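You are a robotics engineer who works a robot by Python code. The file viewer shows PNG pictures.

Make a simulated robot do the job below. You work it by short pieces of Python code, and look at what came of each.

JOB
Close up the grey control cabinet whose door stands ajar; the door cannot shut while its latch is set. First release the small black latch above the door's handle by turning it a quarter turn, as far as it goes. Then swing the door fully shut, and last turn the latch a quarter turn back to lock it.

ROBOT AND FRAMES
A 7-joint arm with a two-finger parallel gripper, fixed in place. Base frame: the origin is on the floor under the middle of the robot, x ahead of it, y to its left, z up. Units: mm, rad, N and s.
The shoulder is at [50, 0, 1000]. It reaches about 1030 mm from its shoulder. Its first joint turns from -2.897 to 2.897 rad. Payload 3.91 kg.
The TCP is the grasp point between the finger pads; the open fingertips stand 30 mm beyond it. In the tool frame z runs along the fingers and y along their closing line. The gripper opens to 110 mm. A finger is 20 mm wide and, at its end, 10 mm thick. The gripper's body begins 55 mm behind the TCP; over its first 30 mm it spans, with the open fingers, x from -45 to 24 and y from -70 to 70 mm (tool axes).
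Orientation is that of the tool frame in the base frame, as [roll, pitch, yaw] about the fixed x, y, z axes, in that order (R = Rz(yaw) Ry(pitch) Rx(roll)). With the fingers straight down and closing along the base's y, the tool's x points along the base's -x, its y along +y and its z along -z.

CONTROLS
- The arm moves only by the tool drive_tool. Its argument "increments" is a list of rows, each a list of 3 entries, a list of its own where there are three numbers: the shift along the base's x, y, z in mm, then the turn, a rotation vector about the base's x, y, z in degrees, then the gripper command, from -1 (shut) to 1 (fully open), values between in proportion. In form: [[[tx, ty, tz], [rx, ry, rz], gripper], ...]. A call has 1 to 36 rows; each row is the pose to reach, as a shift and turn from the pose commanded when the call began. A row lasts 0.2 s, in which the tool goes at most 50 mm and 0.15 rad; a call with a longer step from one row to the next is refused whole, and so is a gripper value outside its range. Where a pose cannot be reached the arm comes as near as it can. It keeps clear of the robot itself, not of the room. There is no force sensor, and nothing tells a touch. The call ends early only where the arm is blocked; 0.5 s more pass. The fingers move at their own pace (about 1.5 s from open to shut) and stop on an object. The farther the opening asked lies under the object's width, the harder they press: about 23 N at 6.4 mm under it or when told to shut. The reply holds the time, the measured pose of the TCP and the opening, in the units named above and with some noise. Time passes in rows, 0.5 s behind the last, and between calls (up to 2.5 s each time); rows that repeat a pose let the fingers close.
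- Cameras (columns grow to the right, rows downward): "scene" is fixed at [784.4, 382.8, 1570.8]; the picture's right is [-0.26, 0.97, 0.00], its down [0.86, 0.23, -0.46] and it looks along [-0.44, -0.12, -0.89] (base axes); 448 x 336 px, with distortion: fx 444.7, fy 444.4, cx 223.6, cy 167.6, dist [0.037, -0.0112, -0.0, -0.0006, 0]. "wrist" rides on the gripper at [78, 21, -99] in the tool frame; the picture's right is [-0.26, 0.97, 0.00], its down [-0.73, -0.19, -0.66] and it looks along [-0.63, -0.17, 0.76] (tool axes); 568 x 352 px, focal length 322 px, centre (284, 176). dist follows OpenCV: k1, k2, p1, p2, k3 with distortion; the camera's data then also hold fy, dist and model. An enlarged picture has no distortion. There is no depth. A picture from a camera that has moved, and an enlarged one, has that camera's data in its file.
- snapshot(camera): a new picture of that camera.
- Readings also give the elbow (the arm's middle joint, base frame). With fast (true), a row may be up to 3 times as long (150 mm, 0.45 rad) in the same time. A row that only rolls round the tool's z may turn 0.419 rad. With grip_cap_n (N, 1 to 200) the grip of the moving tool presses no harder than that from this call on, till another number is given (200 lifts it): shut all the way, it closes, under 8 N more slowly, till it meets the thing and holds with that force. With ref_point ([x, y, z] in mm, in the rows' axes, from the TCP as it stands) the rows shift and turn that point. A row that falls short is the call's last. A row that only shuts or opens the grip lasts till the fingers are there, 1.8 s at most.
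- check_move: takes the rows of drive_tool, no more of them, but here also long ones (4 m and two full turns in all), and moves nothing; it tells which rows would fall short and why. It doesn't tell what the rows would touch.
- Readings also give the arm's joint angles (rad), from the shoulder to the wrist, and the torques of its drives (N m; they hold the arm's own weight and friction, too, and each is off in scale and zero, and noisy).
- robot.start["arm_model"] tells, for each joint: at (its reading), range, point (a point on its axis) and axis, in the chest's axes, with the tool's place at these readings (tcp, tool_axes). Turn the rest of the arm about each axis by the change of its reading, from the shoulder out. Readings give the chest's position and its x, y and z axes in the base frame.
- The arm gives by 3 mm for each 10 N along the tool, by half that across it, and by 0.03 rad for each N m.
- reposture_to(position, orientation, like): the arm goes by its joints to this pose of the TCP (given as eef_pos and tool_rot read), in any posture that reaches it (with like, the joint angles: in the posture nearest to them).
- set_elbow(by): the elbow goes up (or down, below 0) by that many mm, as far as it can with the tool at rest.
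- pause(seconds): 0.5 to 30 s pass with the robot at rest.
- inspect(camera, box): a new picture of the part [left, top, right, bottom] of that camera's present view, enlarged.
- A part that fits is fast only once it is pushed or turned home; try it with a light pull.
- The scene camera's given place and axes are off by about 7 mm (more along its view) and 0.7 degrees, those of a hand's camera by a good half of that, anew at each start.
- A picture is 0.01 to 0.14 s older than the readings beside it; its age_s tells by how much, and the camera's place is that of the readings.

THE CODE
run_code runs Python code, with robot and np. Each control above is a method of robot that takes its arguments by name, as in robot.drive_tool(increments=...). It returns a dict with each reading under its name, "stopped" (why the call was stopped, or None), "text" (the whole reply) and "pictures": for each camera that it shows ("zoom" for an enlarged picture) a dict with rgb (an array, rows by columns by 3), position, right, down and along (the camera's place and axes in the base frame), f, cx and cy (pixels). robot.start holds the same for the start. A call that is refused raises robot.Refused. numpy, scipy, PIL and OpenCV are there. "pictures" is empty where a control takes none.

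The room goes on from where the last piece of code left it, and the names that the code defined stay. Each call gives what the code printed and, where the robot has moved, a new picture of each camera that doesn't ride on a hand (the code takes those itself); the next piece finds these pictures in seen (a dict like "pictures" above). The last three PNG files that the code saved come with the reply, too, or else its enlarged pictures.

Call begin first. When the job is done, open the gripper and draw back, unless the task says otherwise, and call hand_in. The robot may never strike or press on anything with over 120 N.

Request:
begin()

```text
The code runs in /workdir/runs/start0.
time_s: 0.0
eef_pos: [528.2, 74.9, 991.9]
tool_rot: [3.141, 0.0, 3.141]
grip_width: 110.0
joint angles: [-0.155, 0.236, 0.002, 1.96, 0.0, 0.946, 0.157]
joint torques: [0.58, -16.97, 1.26, -9.54, 0.05, 0.0, -0.03]
elbow: [182.6, 21.1, 1399.6]
chest position: [0.3, 0.1, 999.0]
chest axes: [[1.0, 0.0, -0.0001], [0.0, 1.0, 0.0], [0.0001, 0.0, 1.0]]
at 0 s; pictures: scene
```

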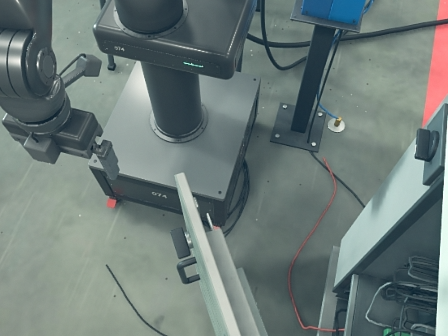

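```python
import numpy as np
from PIL import Image
print(robot.start.keys())
print(robot.start['arm_model'])
for k,v in robot.start['pictures'].items():
    print(k,{a:b for a,b in v.items() if a!='rgb'})
r=robot.snapshot(camera='wrist')
print(r['text'])
p=r['pictures']['wrist']
print({a:b for a,b in p.items() if a!='rgb'})
Image.fromarray(p['rgb']).resize((1136,704),Image.LANCZOS).save('w.png')
s=robot.start['pictures']['scene']
Image.fromarray(s['rgb']).resize((1344,1008),Image.LANCZOS).save('s.png')
r=robot.inspect(camera='scene',box=[140,160,290,336])
Image.fromarray(r['pictures']['zoom']['rgb']).save('z.png')
print({a:b for a,b in r['pictures']['zoom'].items() if a!='rgb'})
```

```text
dict_keys(['stopped', 'text', 'time_s', 'eef_pos', 'tool_rot', 'grip_width', 'joint angles', 'joint torques', 'elbow', 'chest position', 'chest axes', 'pictures', 'arm_model'])
{'at': [-0.15533, 0.23562, 0.00157, 1.96035, -0.00052, 0.94562, 0.15708], 'range': [[-2.86234, 2.86234], [-1.46608, 2.05949], [-2.56563, 2.56563], [0.03491, 2.56563], [-2.86234, 2.86234], [-2.00713, 2.00713], [-3.00197, 3.00197]], 'point': [[50.0, 0.0, -179.8], [49.9, 0.0, 0.2], [79.0, 4.5, 122.8], [184.8, 21.1, 399.4], [310.2, 41.0, 356.6], [528.1, 75.5, 197.4], [528.1, 75.5, 127.4]], 'axis': [[0.0001, 0.0, -1.0], [-0.1547, 0.988, 0.0], [0.2306, 0.0361, 0.9724], [-0.1561, 0.9877, 0.0004], [0.8009, 0.1268, -0.5852], [-0.1564, 0.9877, 0.0], [0.0001, 0.0, -1.0]], 'slides': [False, False, False, False, False, False, False], 'tcp': [528.1, 75.5, -7.6], 'tool_axes': [[-1.0, 0.0, -0.0001], [0.0, 1.0, 0.0], [0.0001, 0.0, -1.0]]}
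scene {'position': array([ 784.4,  382.8, 1570.8]), 'right': array([-0.2621,  0.9651,  0.    ]), 'down': array([ 0.8587,  0.2332, -0.4563]), 'along': array([-0.4403, -0.1196, -0.8898]), 'f': 444.7, 'cx': 223.6, 'cy': 167.6, 'fy': 444.4, 'dist': array([ 0.037 , -0.0112, -0.    , -0.0006,  0.    ]), 'model': 'radial', 'age_s': 0.04}
wrist {'position': array([ 448.9,   95.9, 1091.8]), 'right': array([2.567e-01, 9.665e-01, 7.000e-04]), 'down': array([ 0.7292, -0.1941,  0.6562]), 'along': array([ 0.6343, -0.1679, -0.7546]), 'f': 321.6, 'cx': 284.0, 'cy': 176.0, 'age_s': 0.029}
taken
{'position': array([ 448.9,   95.9, 1091.8]), 'right': array([2.567e-01, 9.665e-01, 7.000e-04]), 'down': array([ 0.7292, -0.1941,  0.6562]), 'along': array([ 0.6343, -0.1679, -0.7546]), 'f': 321.6, 'cx': 284.0, 'cy': 176.0, 'age_s': 0.029}
{'position': array([ 784.4,  382.8, 1570.8]), 'right': array([-0.2621,  0.9651,  0.    ]), 'down': array([ 0.8587,  0.2332, -0.4563]), 'along': array([-0.4403, -0.1196, -0.8898]), 'f': 844.3, 'cx': 240.1, 'cy': 14.4, 'age_s': 0.04}
at 0 s; pictures: w.png, s.png, z.png
```

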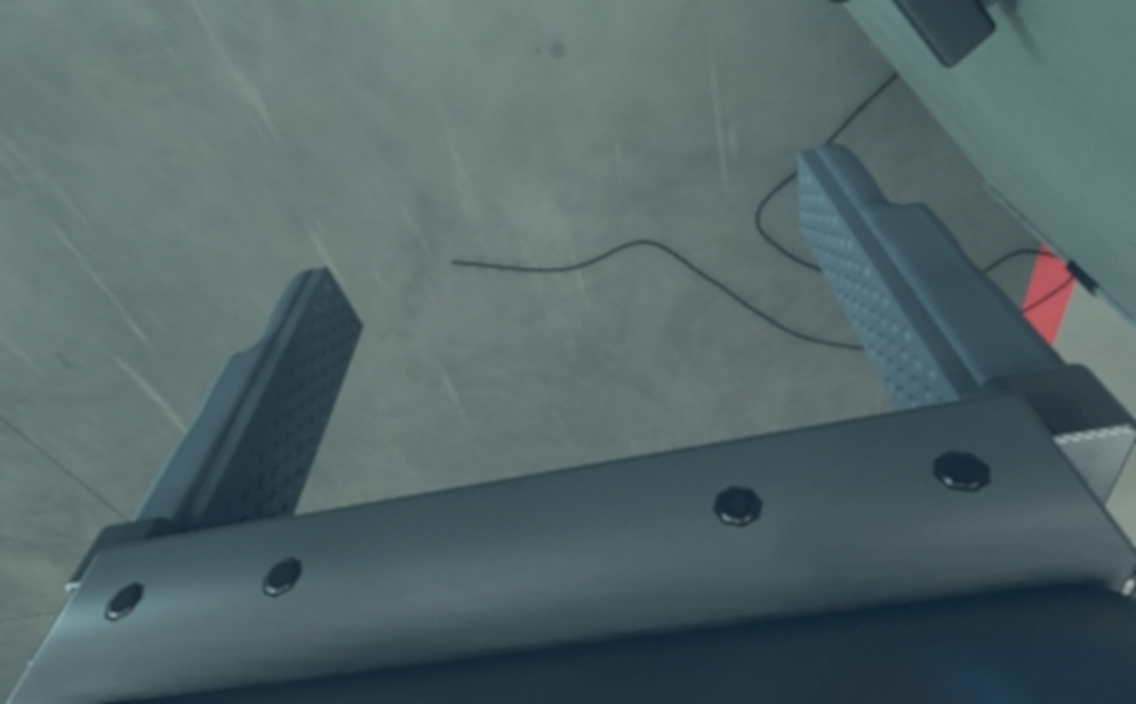

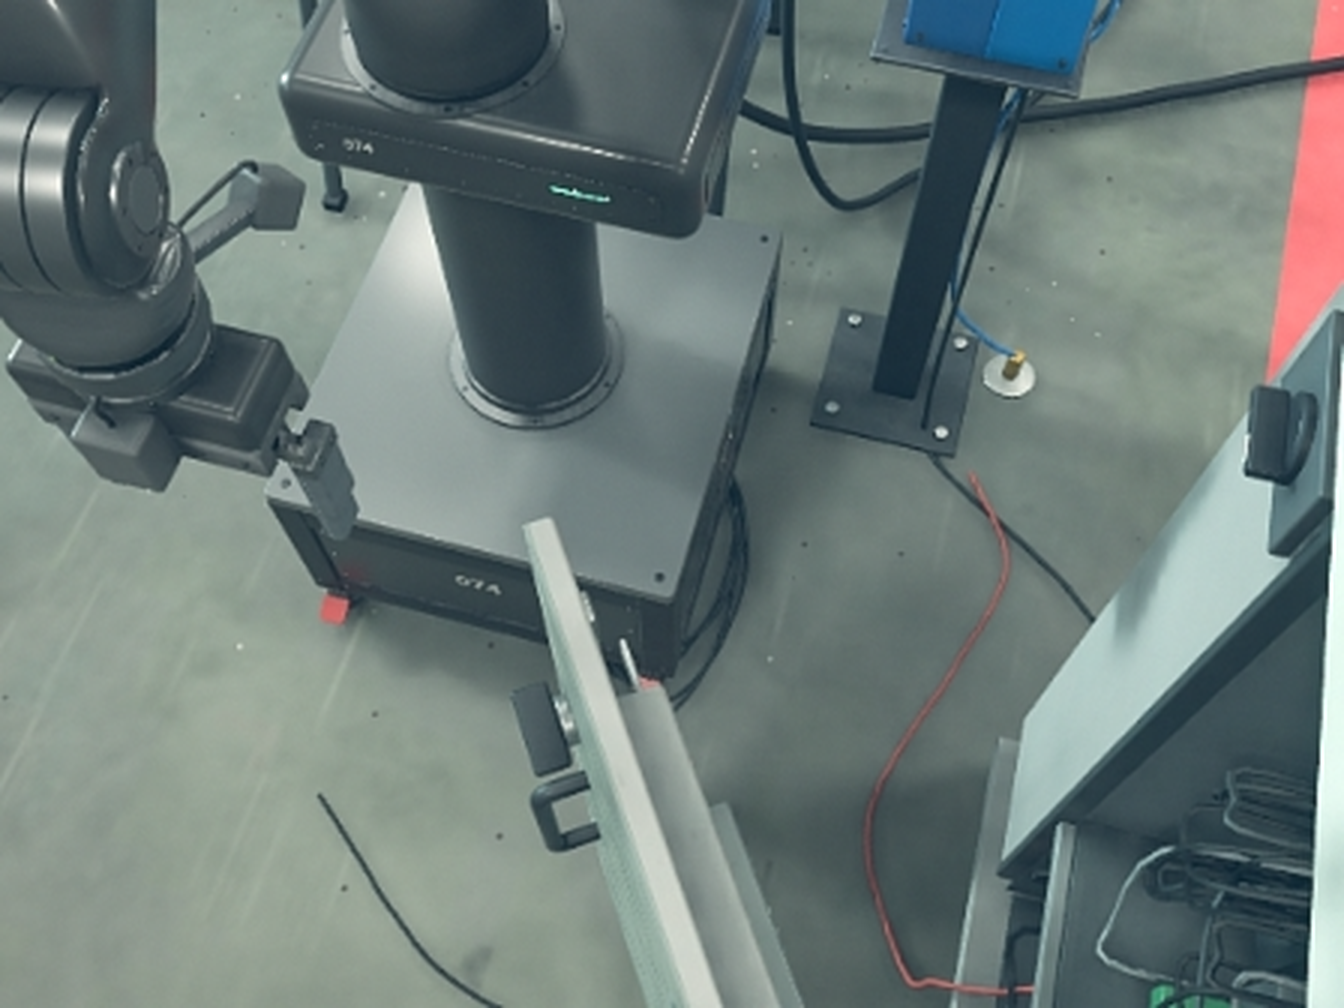

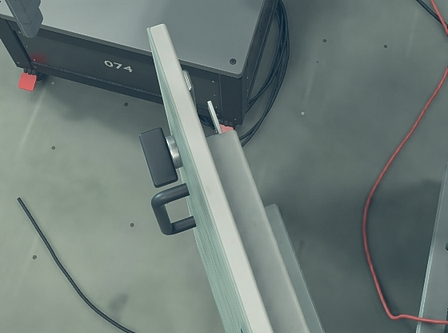

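```python
from scipy.spatial.transform import Rotation as Rot
import cv2
AM=robot.start['arm_model']
def fk(q,all_=False):
    R=np.eye(3);t=np.zeros(3);pts=[];axs=[]
    for i in range(7):
        a=np.array(AM['axis'][i],float);a/=np.linalg.norm(a);p=np.array(AM['point'][i],float)
        pts.append(R@p+t+[0.3,0.1,999.3]);axs.append(R@a)
        Ri=Rot.from_rotvec(a*(q[i]-AM['at'][i])).as_matrix()
        t=t+R@(p-Ri@p);R=R@Ri
    P=R@np.array(AM['tcp'])+t+[0.3,0.1,999.3]
    RR=R@np.array(AM['tool_axes']).T
    return (P,RR,np.array(pts),np.array(axs)) if all_ else (P,RR)
def rmat(r): return Rot.from_euler('xyz',r['tool_rot']).as_matrix()
S={'P':np.array(robot.start['eef_pos'],float),'R':np.diag([-1.,1,-1]),'g':1.0,'last':robot.start}
def rows_for(P,R,g,step=30,astep=6):
    d=np.array(P,float)-S['P'];rv=Rot.from_matrix(R@S['R'].T).as_rotvec(degrees=True)
    n=int(max(1,np.ceil(np.linalg.norm(d)/step),np.ceil(np.linalg.norm(rv)/astep)))
    return [[(d*(i+1)/n).tolist(),(rv*(i+1)/n).tolist(),g] for i in range(n)]
def show(r):
    print('t',r['time_s'],'pos',r['eef_pos'],'rot',r['tool_rot'],'w',r['grip_width'],'stopped',r['stopped'])
    print('  q',r['joint angles'],'tau',r['joint torques'],'elbow',r['elbow'])
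    print('  err',np.round(np.array(r['eef_pos'])-S['P'],1),np.round(Rot.from_matrix(rmat(r)@S['R'].T).as_rotvec(degrees=True),2))
def goto(P=None,R=None,g=None,step=30,astep=6,hold=0,quiet=False,**kw):
    P=S['P'] if P is None else np.array(P,float);R=S['R'] if R is None else R;g=S['g'] if g is None else g
    while True:
        rows=rows_for(P,R,g,step,astep)
        done=len(rows)<=36
        rows=rows[:36]
        rows+= [rows[-1]]*min(hold,36-len(rows))
        r=robot.drive_tool(increments=rows,**kw)
        S['P']=S['P']+np.array(rows[-1][0]);S['R']=Rot.from_rotvec(rows[-1][1],degrees=True).as_matrix()@S['R'];S['g']=g;S['last']=r
        if r['stopped']:
            print(r['text']);break
        if done:break
    if not quiet: show(r)
    return r
PIC={}
def snap(name,cam='wrist',sc=2):
    p=robot.snapshot(camera=cam)['pictures'][cam];PIC[name]=p
    im=Image.fromarray(p['rgb']);im.resize((im.width*sc,im.height*sc),Image.LANCZOS).save(name+'.png');return p
def zoom(name,box,cam='wrist',sc=2):
    p=robot.inspect(camera=cam,box=[int(b) for b in box])['pictures']['zoom'];PIC[name]=p
    im=Image.fromarray(p['rgb']);im.resize((im.width*sc,im.height*sc),Image.LANCZOS).save(name+'.png');return p
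def ray(p,u,v):
    x=(u-p['cx'])/p['f'];y=(v-p['cy'])/p.get('fy',p['f'])
    if 'dist' in p and p['dist'] is not None:
        x,y=cv2.undistortPoints(np.array([[[x,y]]]),np.eye(3),np.array(p['dist'])).ravel()
    d=np.array(p['along'])+x*np.array(p['right'])+y*np.array(p['down']);return np.array(p['position'],float),d/np.linalg.norm(d)
def proj(p,X):
    d=np.array(X,float)-p['position'];z=d@p['along'];x=d@p['right']/z;y=d@p['down']/z
    if 'dist' in p and p['dist'] is not None:
        k=p['dist'];r2=x*x+y*y;s=1+k[0]*r2+k[1]*r2*r2;x*=s;y*=s
    return np.array([p['cx']+p['f']*x,p['cy']+p.get('fy',p['f'])*y])
def tri(obs):
    A=np.zeros((3,3));b=np.zeros(3);rs=[]
    for n,u,v in obs:
        o,d=ray(PIC[n],u,v);M=np.eye(3)-np.outer(d,d);A+=M;b+=M@o;rs.append((o,M))
    X=np.linalg.solve(A,b);return X,[round(float(np.linalg.norm(M@(X-o))),1) for o,M in rs]
def Rz(a): return Rot.from_euler('z',a,degrees=True).as_matrix()
PIC['s0']=s;PIC['w0']=p
np.set_printoptions(precision=2,suppress=True)
Rt=Rz(110)@S['R']
print(robot.check_move(increments=rows_for([600,20,1020],Rt,1))['text'])
goto([600,20,1020],Rt)
snap('w1')
```

```text
every row is in reach
t 4.3 pos [599.6, 21.0, 1021.0] rot [3.142, 0.002, -1.22] w 110.0 stopped None
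  q [0.18, 0.358, 0.271, 1.719, -0.103, 1.084, -1.798] tau [1.19, -20.09, 2.72, -9.51, 0.05, -0.04, 0.0] elbow [230.3, -22.2, 1379.6]
  err [-0.4  1.   1. ] [0.12 0.02 0.1 ]
at 4 s; pictures: scene, w1.png
```

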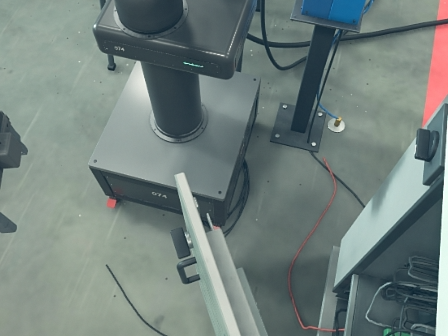

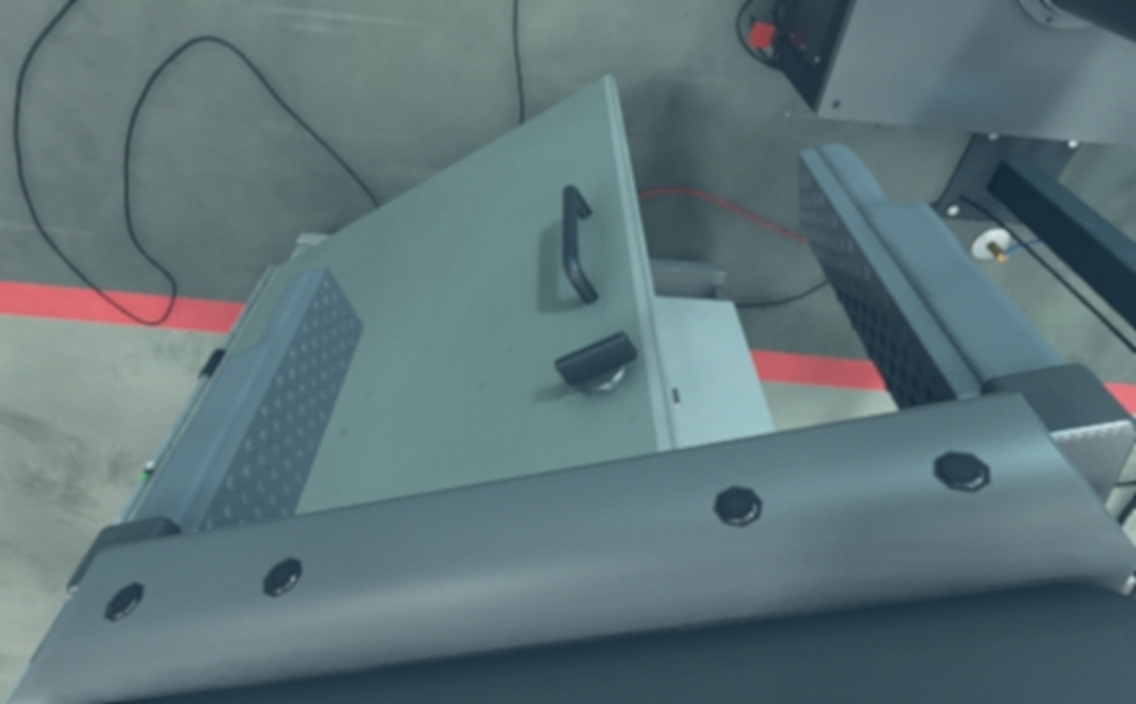

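```python
print('latch',tri([('w1',596/2,358/2),('s0',180,243)]))
print('handle',tri([('w1',570/2,262/2),('s0',179,267)]))
zoom('w1z',[250,70,380,220],sc=2)
def tilt(R,ax,a): return Rot.from_rotvec(np.array(ax,float)/np.linalg.norm(ax)*a,degrees=True).as_matrix()@R
Rt=tilt(S['R'],[1,0.3,0],35)
print(Rt)
print(robot.check_move(increments=rows_for([620,20,1020],Rt,1))['text'])
goto([620,20,1020],Rt)
snap('w2')
```

```text
latch (array([561.36, 239.97, 778.38]), [2.4, 2.4])
handle (array([579.68, 233.61, 667.32]), [2.0, 2.0])
[[ 0.29 -0.94 -0.16]
 [-0.77 -0.33  0.55]
 [-0.57 -0.03 -0.82]]
every row is in reach
t 6.0 pos [619.8, 21.0, 1020.3] rot [-3.095, 0.609, -1.203] w 110.0 stopped None
  q [0.44, 0.541, 0.405, 1.562, 0.375, 1.318, -2.126] tau [1.21, -22.95, 4.54, -9.73, 0.64, 0.42, 0.15] elbow [281.9, -91.6, 1339.1]
  err [-0.2  1.   0.3] [ 0.07 -0.29  0.14]
at 6 s; pictures: scene, w1z.png, w2.png
```

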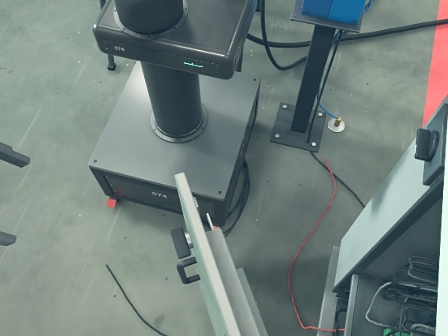

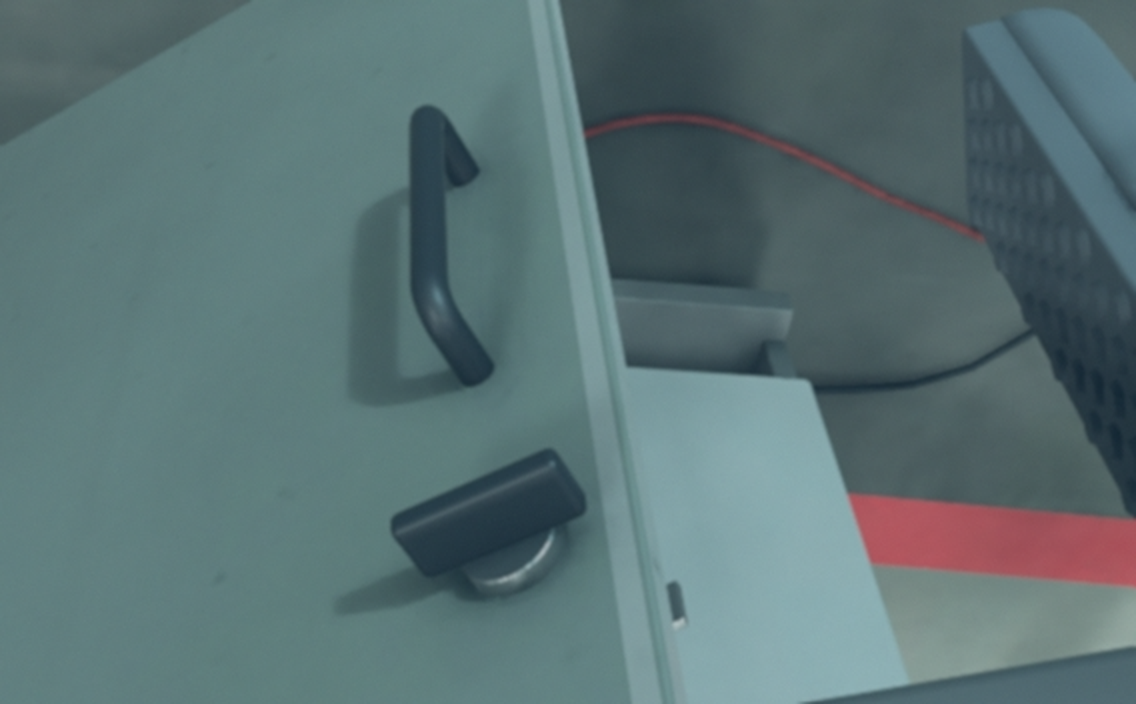

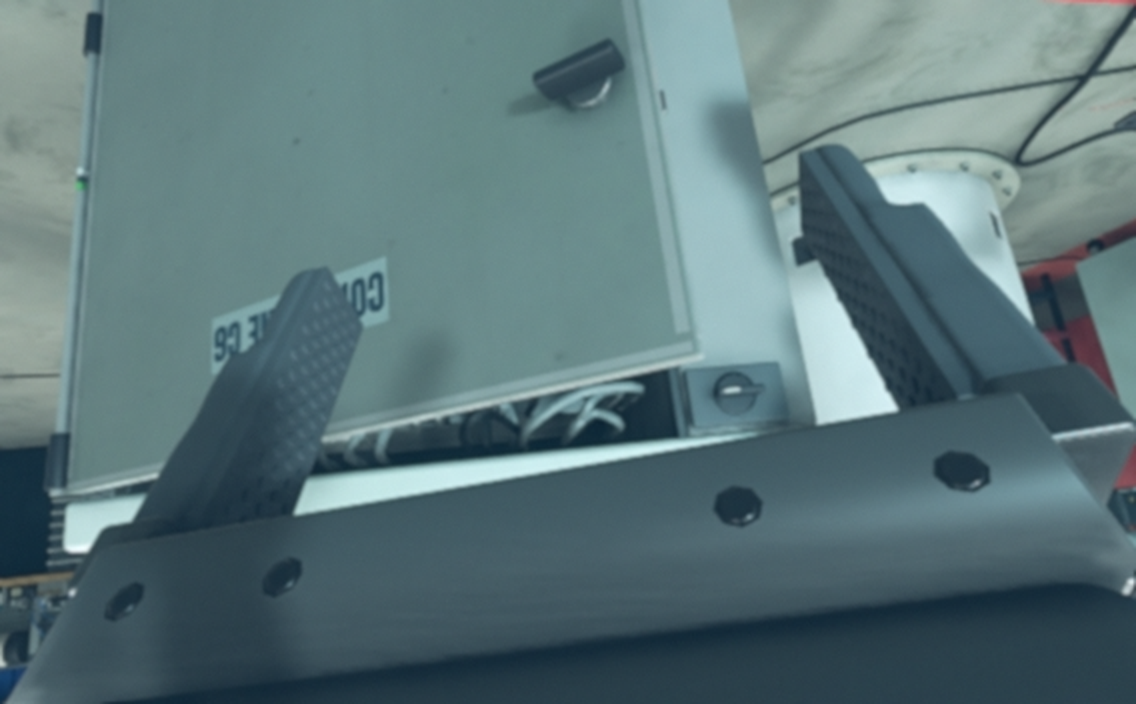

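```python
zoom('w2a',[245,0,365,80])
zoom('w2b',[0,0,200,290])
zoom('w2c',[300,140,420,230])
print('door corner',tri([('w2',698/2,355/2),('s0',525/3,526/3)]))
print('hinge mid',tri([('w2',93/2,35/2),('w1',213/2,362/2)]))
print('green',tri([('w2',81/2,182/2),('w1',148/2,472/2)]))
print('spot',tri([('w2',296/2,141/2),('w1',343/2,432/2)]))
print('sw',tri([('w2',735/2,392/2),('s0',1268/3,432/3)]))
```

```text
door corner (array([517.45, 235.06, 975.06]), [3.4, 3.4])
hinge mid (array([1039.08,  573.1 ,  462.98]), [1.3, 1.3])
green (array([1043.4 ,  583.63,  644.51]), [1.9, 1.9])
spot (array([773.07, 402.85, 721.34]), [0.6, 0.6])
sw (array([341.98, 601.13, 935.31]), [0.3, 0.3])
at 6 s; pictures: w2a.png, w2b.png, w2c.png
```

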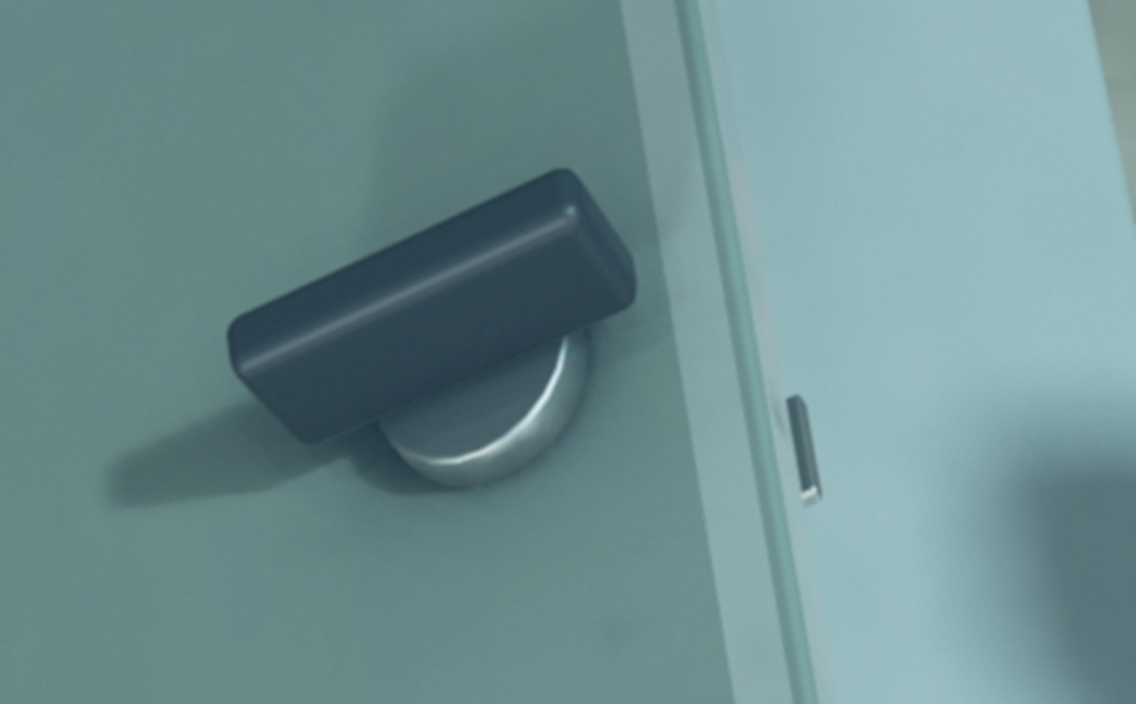

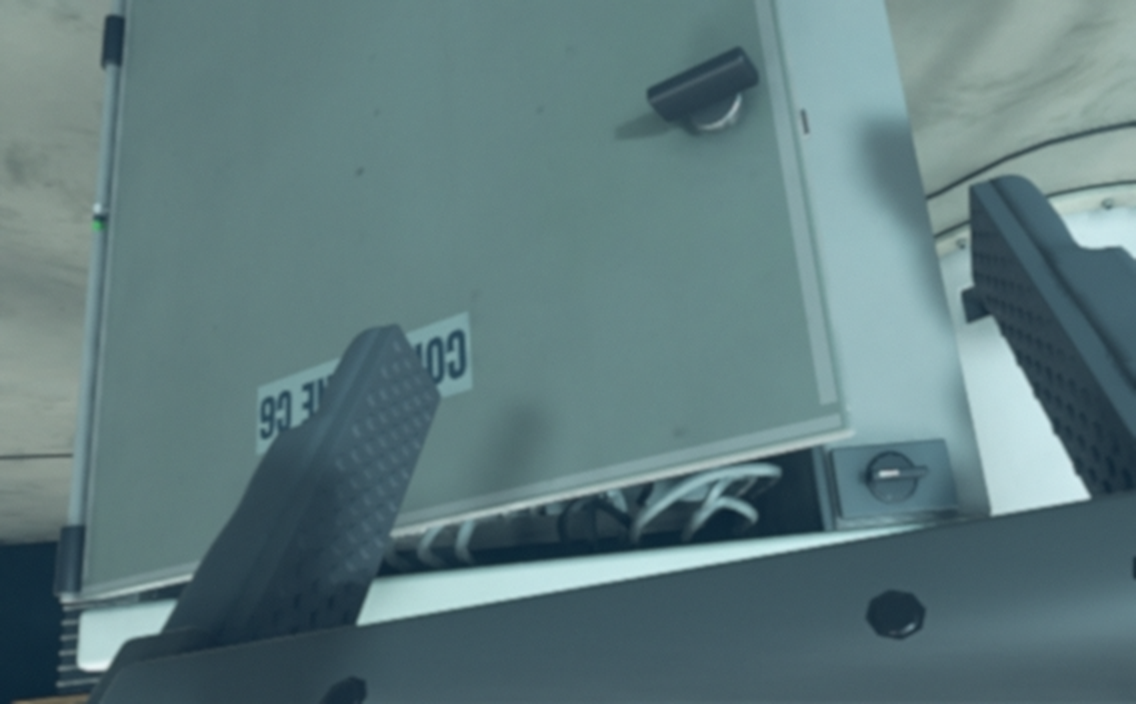

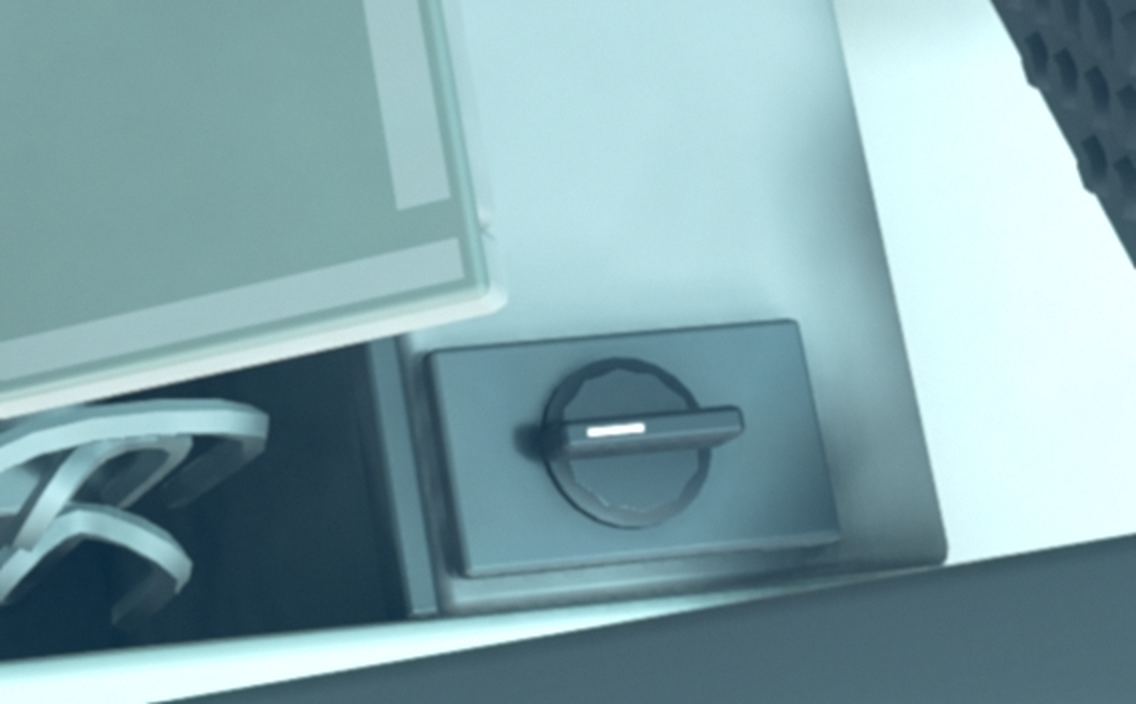

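```python
from scipy.optimize import least_squares
rng=np.array(AM['range'])
def Rdoor(a,phi,pitch=0):
    # a: door opening angle (deg); tool z into the door; phi=0: tool x up
    z=np.array([-np.sin(np.radians(a)),np.cos(np.radians(a)),0]);x=np.array([0,0,1.]);y=np.cross(z,x)
    R=np.c_[x,y,z]
    return R@Rot.from_euler('y',pitch,degrees=True).as_matrix()@Rz(phi)
def ik(P,R,q0,w=0.02):
    q0=np.array(q0,float)
    def f(q):
        p,r=fk(q);return np.r_[(p-P)/100,Rot.from_matrix(r@R.T).as_rotvec()*3,w*(q-q0)]
    s=least_squares(f,np.clip(q0,rng[:,0]+1e-3,rng[:,1]-1e-3),bounds=(rng[:,0],rng[:,1]));p,r,pts,_=fk(s.x,True)
    return s.x,np.linalg.norm(p-P),pts[3]
q=S['last']['joint angles'];print(fk(q))
for phi in (180,90,0,-90):
    q1=q
    for P,a in (([620,150,780],34),([570,230,780],34),([500,370,780],18),([470,540,780],0)):
        q1,e,el=ik(np.array(P),Rdoor(a,phi),q1);print(phi,P,q1,round(e,1),el)
print(Rdoor(34,90),Rdoor(34,-90))
```

```text
(array([ 619.85,   20.09, 1020.41]), array([[ 0.29, -0.94, -0.16],
       [-0.77, -0.33,  0.55],
       [-0.57, -0.04, -0.82]]))
180 [620, 150, 780] [ 0.36  1.39  0.59  1.21  0.6   1.66 -2.35] 0.0 [ 450.03 -127.4  1042.86]
180 [570, 230, 780] [ 0.31  1.34  0.63  1.42  0.65  1.47 -2.41] 0.0 [ 453.36 -106.53 1063.51]
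180 [500, 370, 780] [ 0.28  1.35  0.78  1.76  0.99  0.94 -2.67] 0.0 [ 457.52  -88.69 1064.36]
180 [470, 540, 780] [ 0.27  1.99  1.4   1.77  0.93  0.07 -2.94] 0.0 [428.71 -62.47 823.96]
90 [620, 150, 780] [ 0.65  2.06  1.79  1.27 -0.57  1.62 -3.  ] 20.3 [ 371.14 -197.63  810.04]
90 [570, 230, 780] [ 0.65  2.06  1.68  1.47 -0.56  1.39 -3.  ] 16.9 [ 370.63 -194.75  806.24]
90 [500, 370, 780] [ 0.62  2.06  1.5   1.79 -0.61  0.71 -3.  ] 7.8 [ 374.64 -181.19  799.84]
90 [470, 540, 780] [ 0.28  2.06  1.47  1.77 -0.64  0.05 -3.  ] 0.5 [415.79 -63.   798.59]
0 [620, 150, 780] [0.13 1.3  0.17 1.21 0.93 1.84 0.6 ] 0.0 [ 462.76  -45.54 1075.08]
0 [570, 230, 780] [0.04 1.23 0.21 1.42 0.98 1.69 0.53] 0.0 [ 458.59  -10.15 1104.92]
0 [500, 370, 780] [-0.07  1.14  0.33  1.76  1.38  1.32  0.3 ] 0.0 [ 446.26   38.83 1139.63]
0 [470, 540, 780] [-0.29  1.18  0.48  1.77  2.    1.08  0.01] 0.0 [ 430.67  132.39 1124.97]
-90 [620, 150, 780] [ 0.23  1.32  0.35  1.21  0.79  1.76 -0.9 ] 0.0 [ 458.74  -81.75 1065.83]
-90 [570, 230, 780] [ 0.17  1.26  0.39  1.42  0.85  1.59 -0.97] 0.0 [ 458.32  -52.64 1092.54]
-90 [500, 370, 780] [ 0.09  1.21  0.52  1.76  1.24  1.16 -1.22] 0.0 [ 455.04  -14.94 1117.31]
-90 [470, 540, 780] [-0.16  1.26  0.65  1.77  1.92  0.94 -1.63] 0.0 [ 451.22   88.07 1096.68]
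[[ 0.83  0.   -0.56]
 [ 0.56  0.    0.83]
 [ 0.   -1.    0.  ]] [[-0.83  0.   -0.56]
 [-0.56  0.    0.83]
 [ 0.    1.    0.  ]]
at 6 s; pictures: none, as the robot has not moved
```

```python
Rt=Rz(-10)@S['R']
print(robot.check_move(increments=rows_for([820,130,1000],Rt,1))['text'])
goto([820,130,1000],Rt)
snap('w3')
```

```text
every row is in reach
t 8.2 pos [820.8, 132.2, 998.8] rot [-3.102, 0.611, -1.383] w 110.0 stopped None
  q [0.091, 1.061, 0.353, 0.648, 0.307, 1.485, -1.686] tau [0.89, -32.84, 4.01, -9.85, 0.66, 0.02, -0.02] elbow [434.1, -22.2, 1168.4]
  err [ 0.8  2.2 -1.2] [0.07 0.05 0.06]
at 8 s; pictures: scene, w3.png
```

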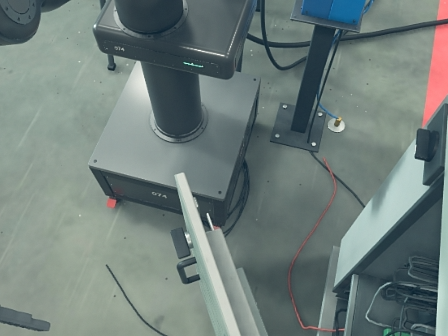

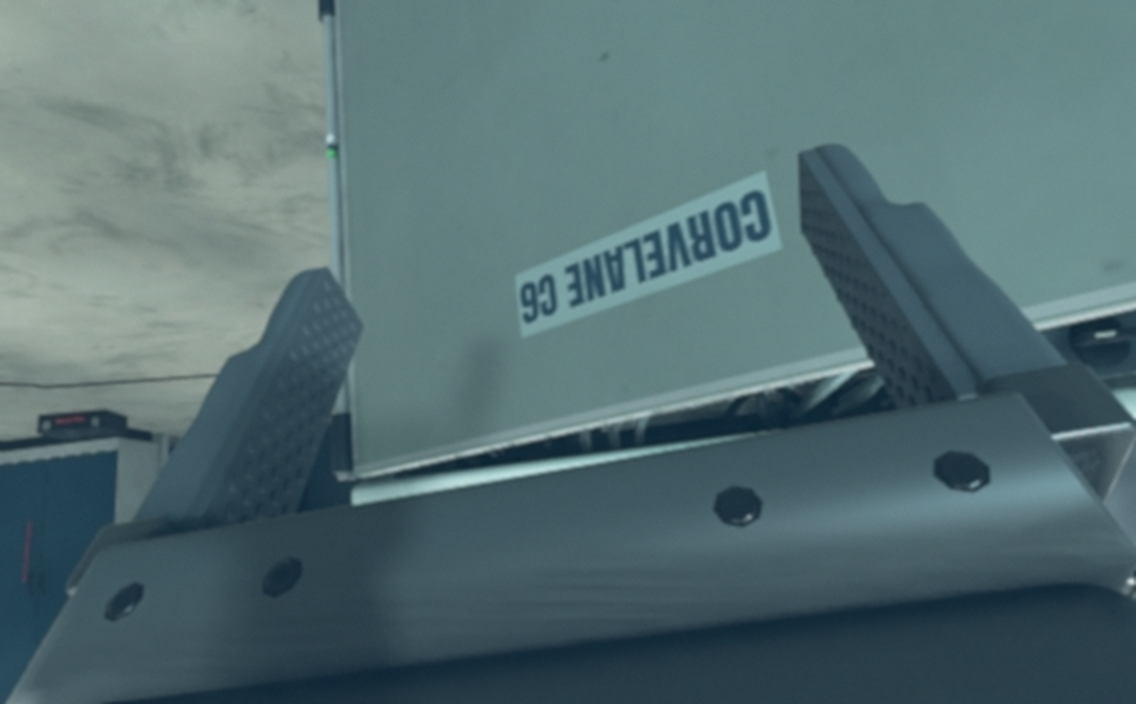

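```python
zoom('w3a',[120,180,240,260])
zoom('w3b',[110,0,250,90])
print('lab1',tri([('w2',387/2,256/2),('w3',766/2,170/2)]))
print('lab2',tri([('w2',388/2,320/2),('w3',781/2,249/2)]))
print('lab3',tri([('w2',211/2,319/2),('w3',515/2,277/2)]))
print('green',tri([('w2',81/2,185/2),('w1',147/2,475/2),('w3',332/2,153/2)]))
print('spot',tri([('w2',296/2,141/2),('w1',343/2,432/2),('w3',604/2,57/2)]))
print('hinge mid top',tri([('w2',92/2,53/2),('w1',207/2,374/2),('w3',327/2,15/2)]))
print('hinge top bottom',tri([('w2',59/2,434/2),('w3',340/2,414/2)]))
```

```text
lab1 (array([696.7 , 356.17, 851.65]), [0.8, 0.8])
lab2 (array([697.83, 356.17, 902.09]), [0.7, 0.7])
lab3 (array([860.95, 463.83, 855.13]), [0.1, 0.1])
green (array([1048.91,  593.2 ,  642.21]), [1.9, 2.1, 0.2])
spot (array([775.17, 409.32, 716.46]), [0.8, 0.9, 0.2])
hinge mid top (array([1048.94,  590.42,  471.66]), [1.8, 2.6, 0.8])
hinge top bottom (array([1044.29,  583.08,  920.42]), [0.9, 0.9])
at 8 s; pictures: w3a.png, w3b.png
```

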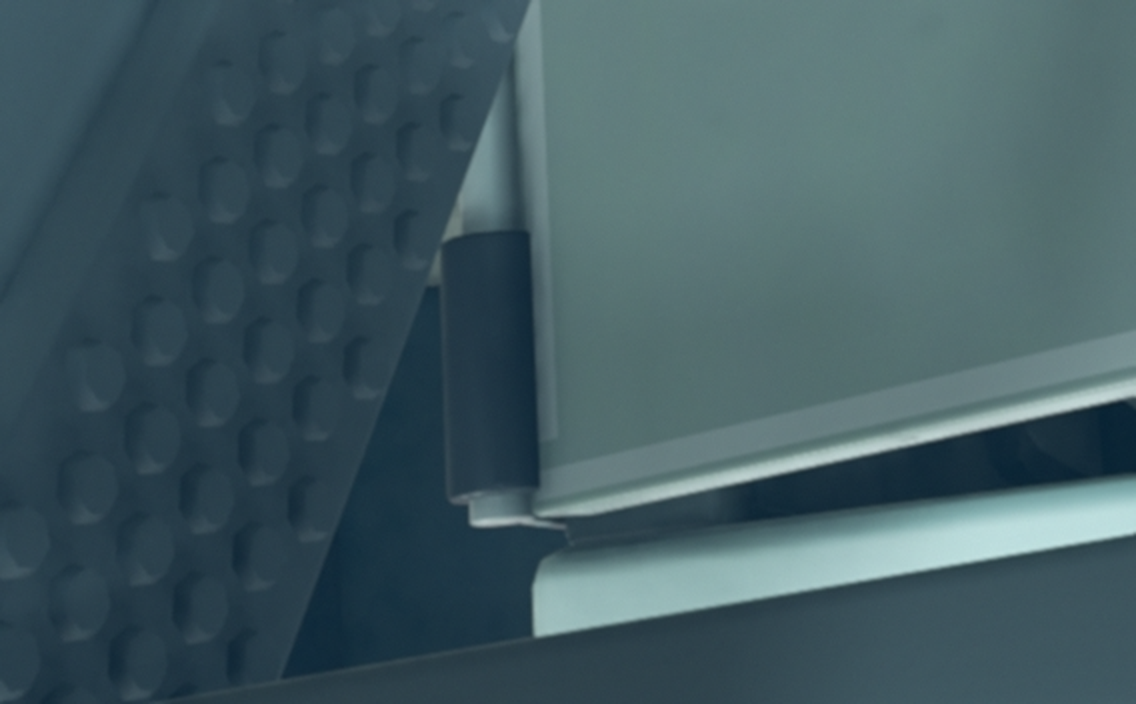

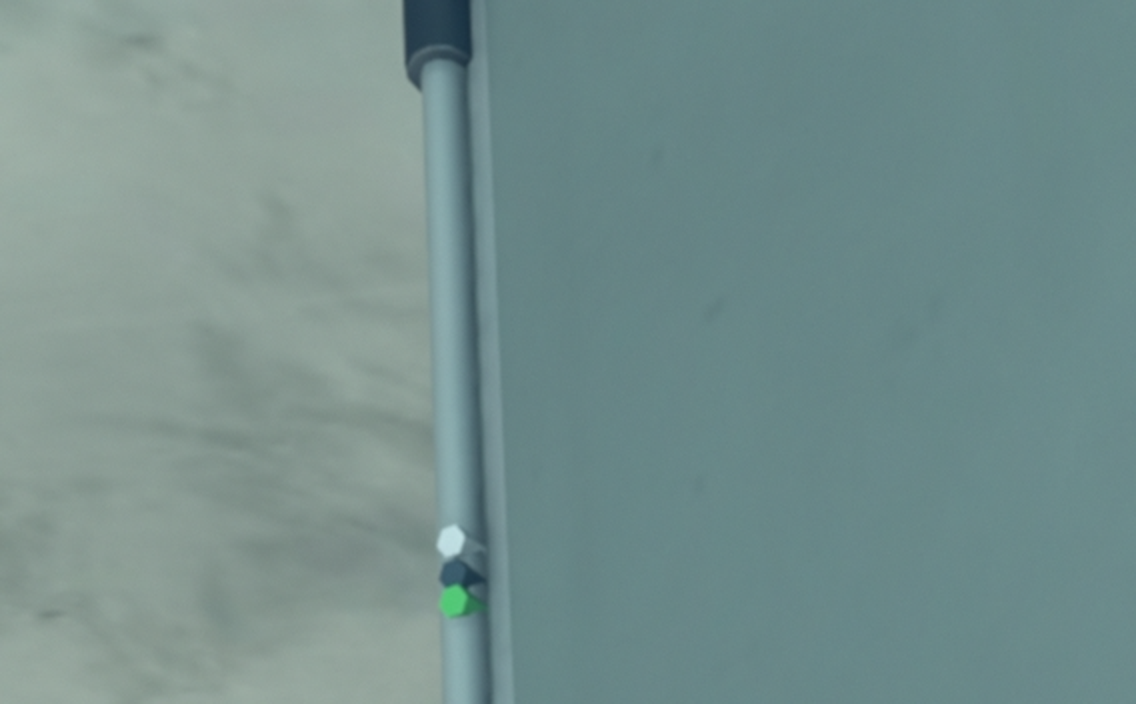

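```python
A0=33.5
def nin(a): return np.array([-np.sin(np.radians(a)),np.cos(np.radians(a)),0])
def tan(a): return np.array([np.cos(np.radians(a)),np.sin(np.radians(a)),0]) # toward hinge
L=np.array([561,240,778.])
Pm=L-170*nin(A0)+[0,0,120]
Rm=Rdoor(A0,-90)
print(robot.check_move(increments=rows_for(Pm,Rm,1))['text'])
goto(Pm,Rm)
goto(L-130*nin(A0),Rm)
snap('w4')
```

```text
every row is in reach
t 11.8 pos [655.2, 98.9, 898.4] rot [1.57, -0.002, -2.558] w 110.0 stopped None
  q [0.333, 1.19, 0.44, 1.164, 0.789, 1.874, -0.712] tau [0.71, -31.08, 6.37, -7.4, 0.79, 0.85, -0.01] elbow [436.2, -117.8, 1122.9]
  err [0.4 0.7 0.4] [-0.03  0.12 -0.06]
t 13.3 pos [631.0, 131.9, 777.9] rot [1.571, 0.003, -2.557] w 110.0 stopped None
  q [0.284, 1.363, 0.419, 1.157, 0.73, 1.765, -0.85] tau [0.86, -30.26, 5.97, -5.73, 0.77, 0.81, -0.06] elbow [456.0, -100.7, 1052.9]
  err [-1.8  0.3 -0.1] [ 0.09 -0.15 -0.01]
at 13 s; pictures: scene, w4.png
```

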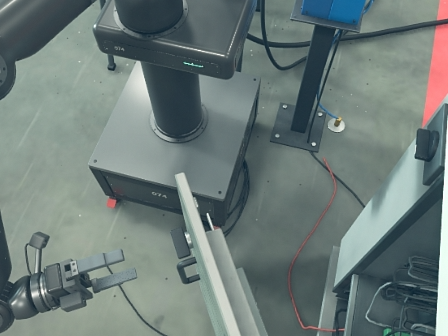

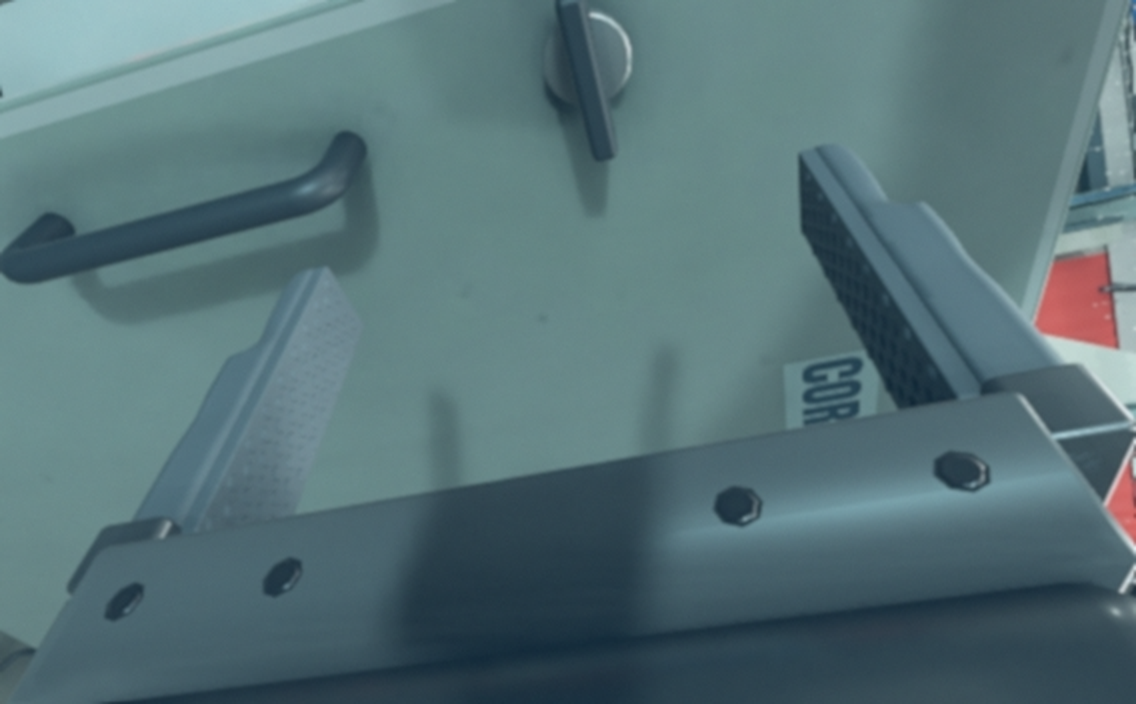

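```python
def zat(name,X,half=55,cam='wrist'):
    p=robot.snapshot(camera=cam)['pictures'][cam];u,v=proj(p,X);H,W=p['rgb'].shape[:2]
    hw=half*W/H
    u=np.clip(u,hw,W-hw);v=np.clip(v,half,H-half)
    return zoom(name,[u-hw,v-half,u+hw,v+half],cam)
goto(L-85*nin(A0),Rdoor(A0,-90),hold=2)
zat('a90',L,70)
goto(None,Rdoor(A0,0),hold=2)
zat('a0',L,70)
goto(None,Rdoor(A0,-180+0.01),hold=2) if False else None
snap('a0full')
```

```text
t 14.2 pos [607.2, 170.1, 776.9] rot [1.571, 0.003, -2.557] w 110.0 stopped None
  q [0.264, 1.328, 0.438, 1.272, 0.745, 1.672, -0.887] tau [1.7, -29.58, 7.0, -5.88, 0.73, 1.0, 0.04] elbow [457.8, -90.6, 1063.7]
  err [-0.7  1.  -1.1] [ 0.09 -0.15 -0.01]
t 17.7 pos [607.6, 168.8, 776.5] rot [-2.312, -1.569, 1.324] w 110.0 stopped None
  q [0.098, 1.278, 0.157, 1.276, 0.956, 1.803, 0.567] tau [1.18, -30.42, 4.22, -5.7, 0.58, 0.88, -0.04] elbow [461.9, -36.3, 1086.4]
  err [-0.3 -0.3 -1.5] [-0.1   0.03 -0.11]
at 18 s; pictures: scene, a90.png, a0.png, a0full.png
```

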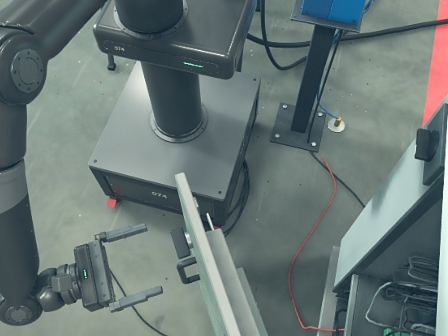

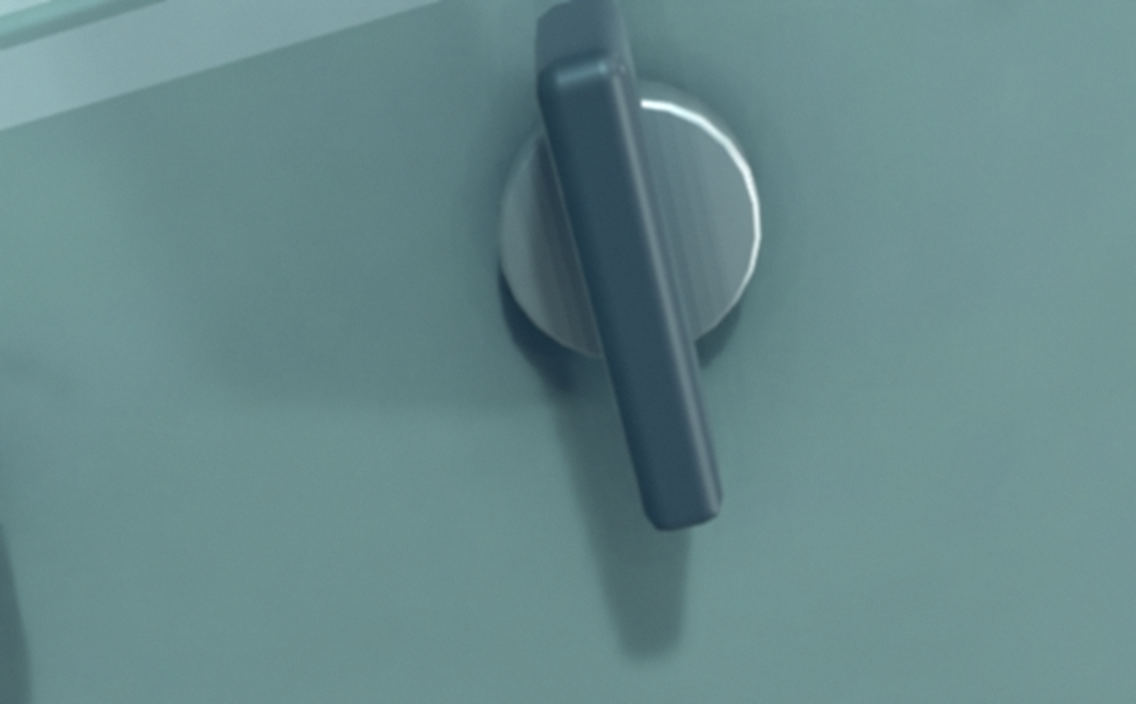

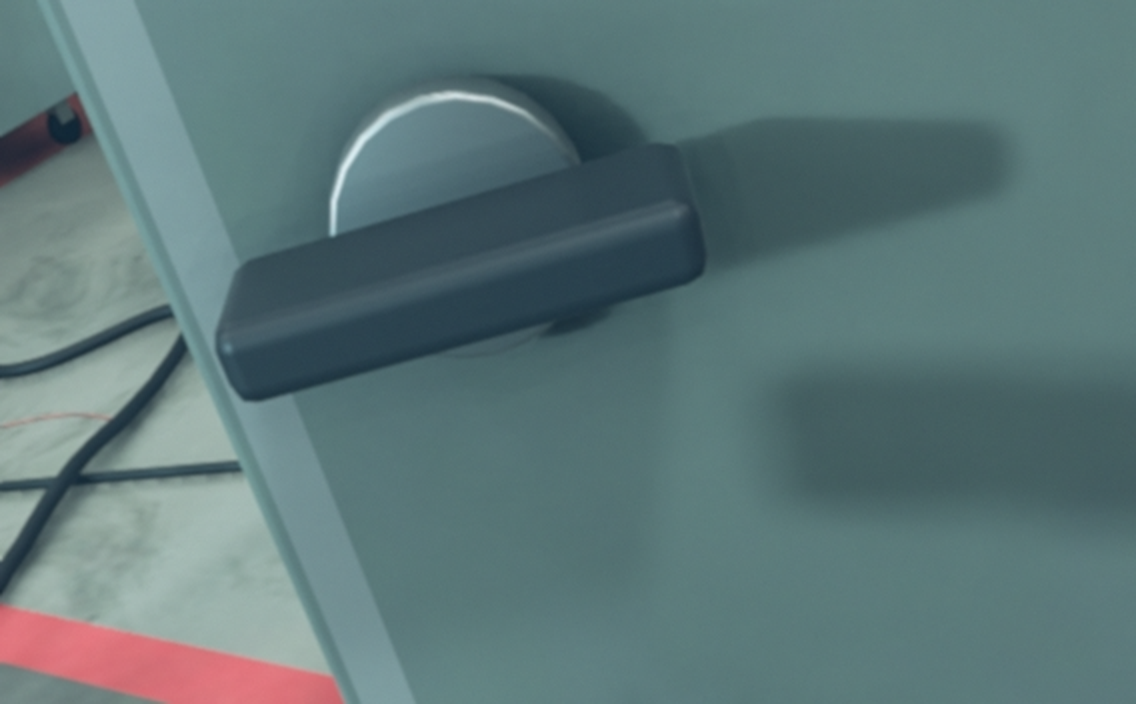

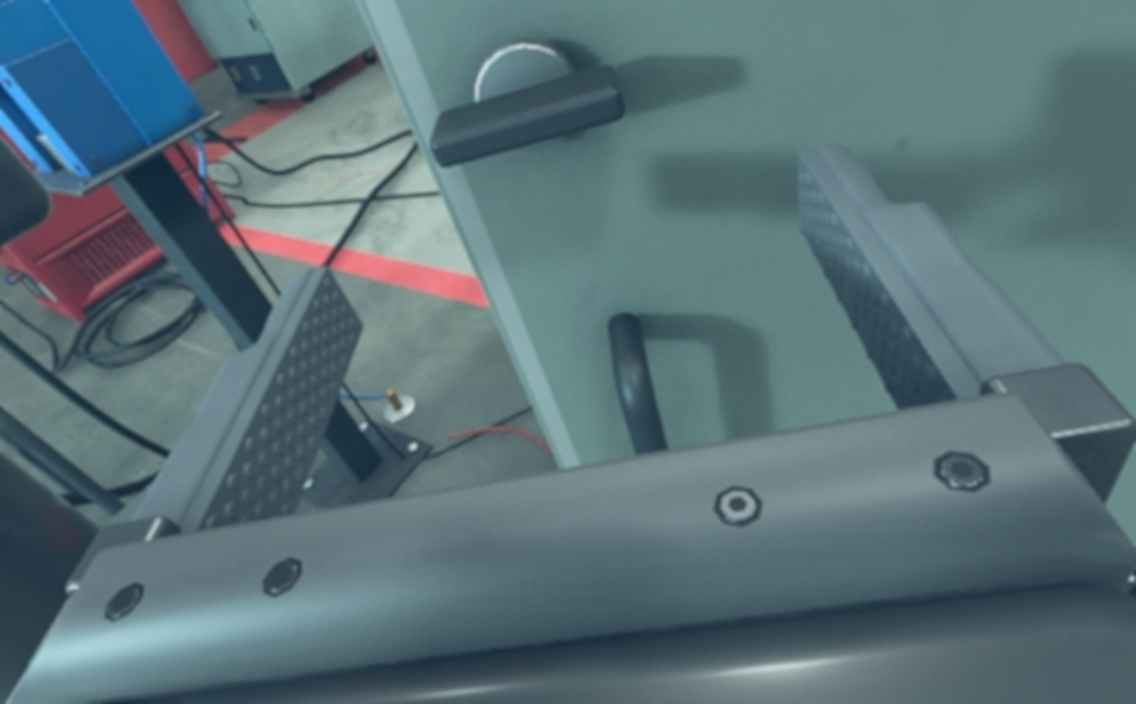

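```python
goto(None,Rdoor(A0,-90),quiet=True)
goto(None,Rdoor(A0,-180),hold=2)
zat('a180',L,70)
snap('a180full')
```

```text
t 24.6 pos [607.8, 169.6, 777.1] rot [0.535, 1.568, 2.69] w 110.0 stopped None
  q [0.436, 1.443, 0.759, 1.272, 0.471, 1.552, -2.279] tau [1.0, -29.93, 9.76, -3.08, 1.12, 0.67, 0.1] elbow [443.5, -151.5, 1024.3]
  err [-0.1  0.5 -0.9] [ 0.07  0.14 -0.03]
at 25 s; pictures: scene, a180.png, a180full.png
```

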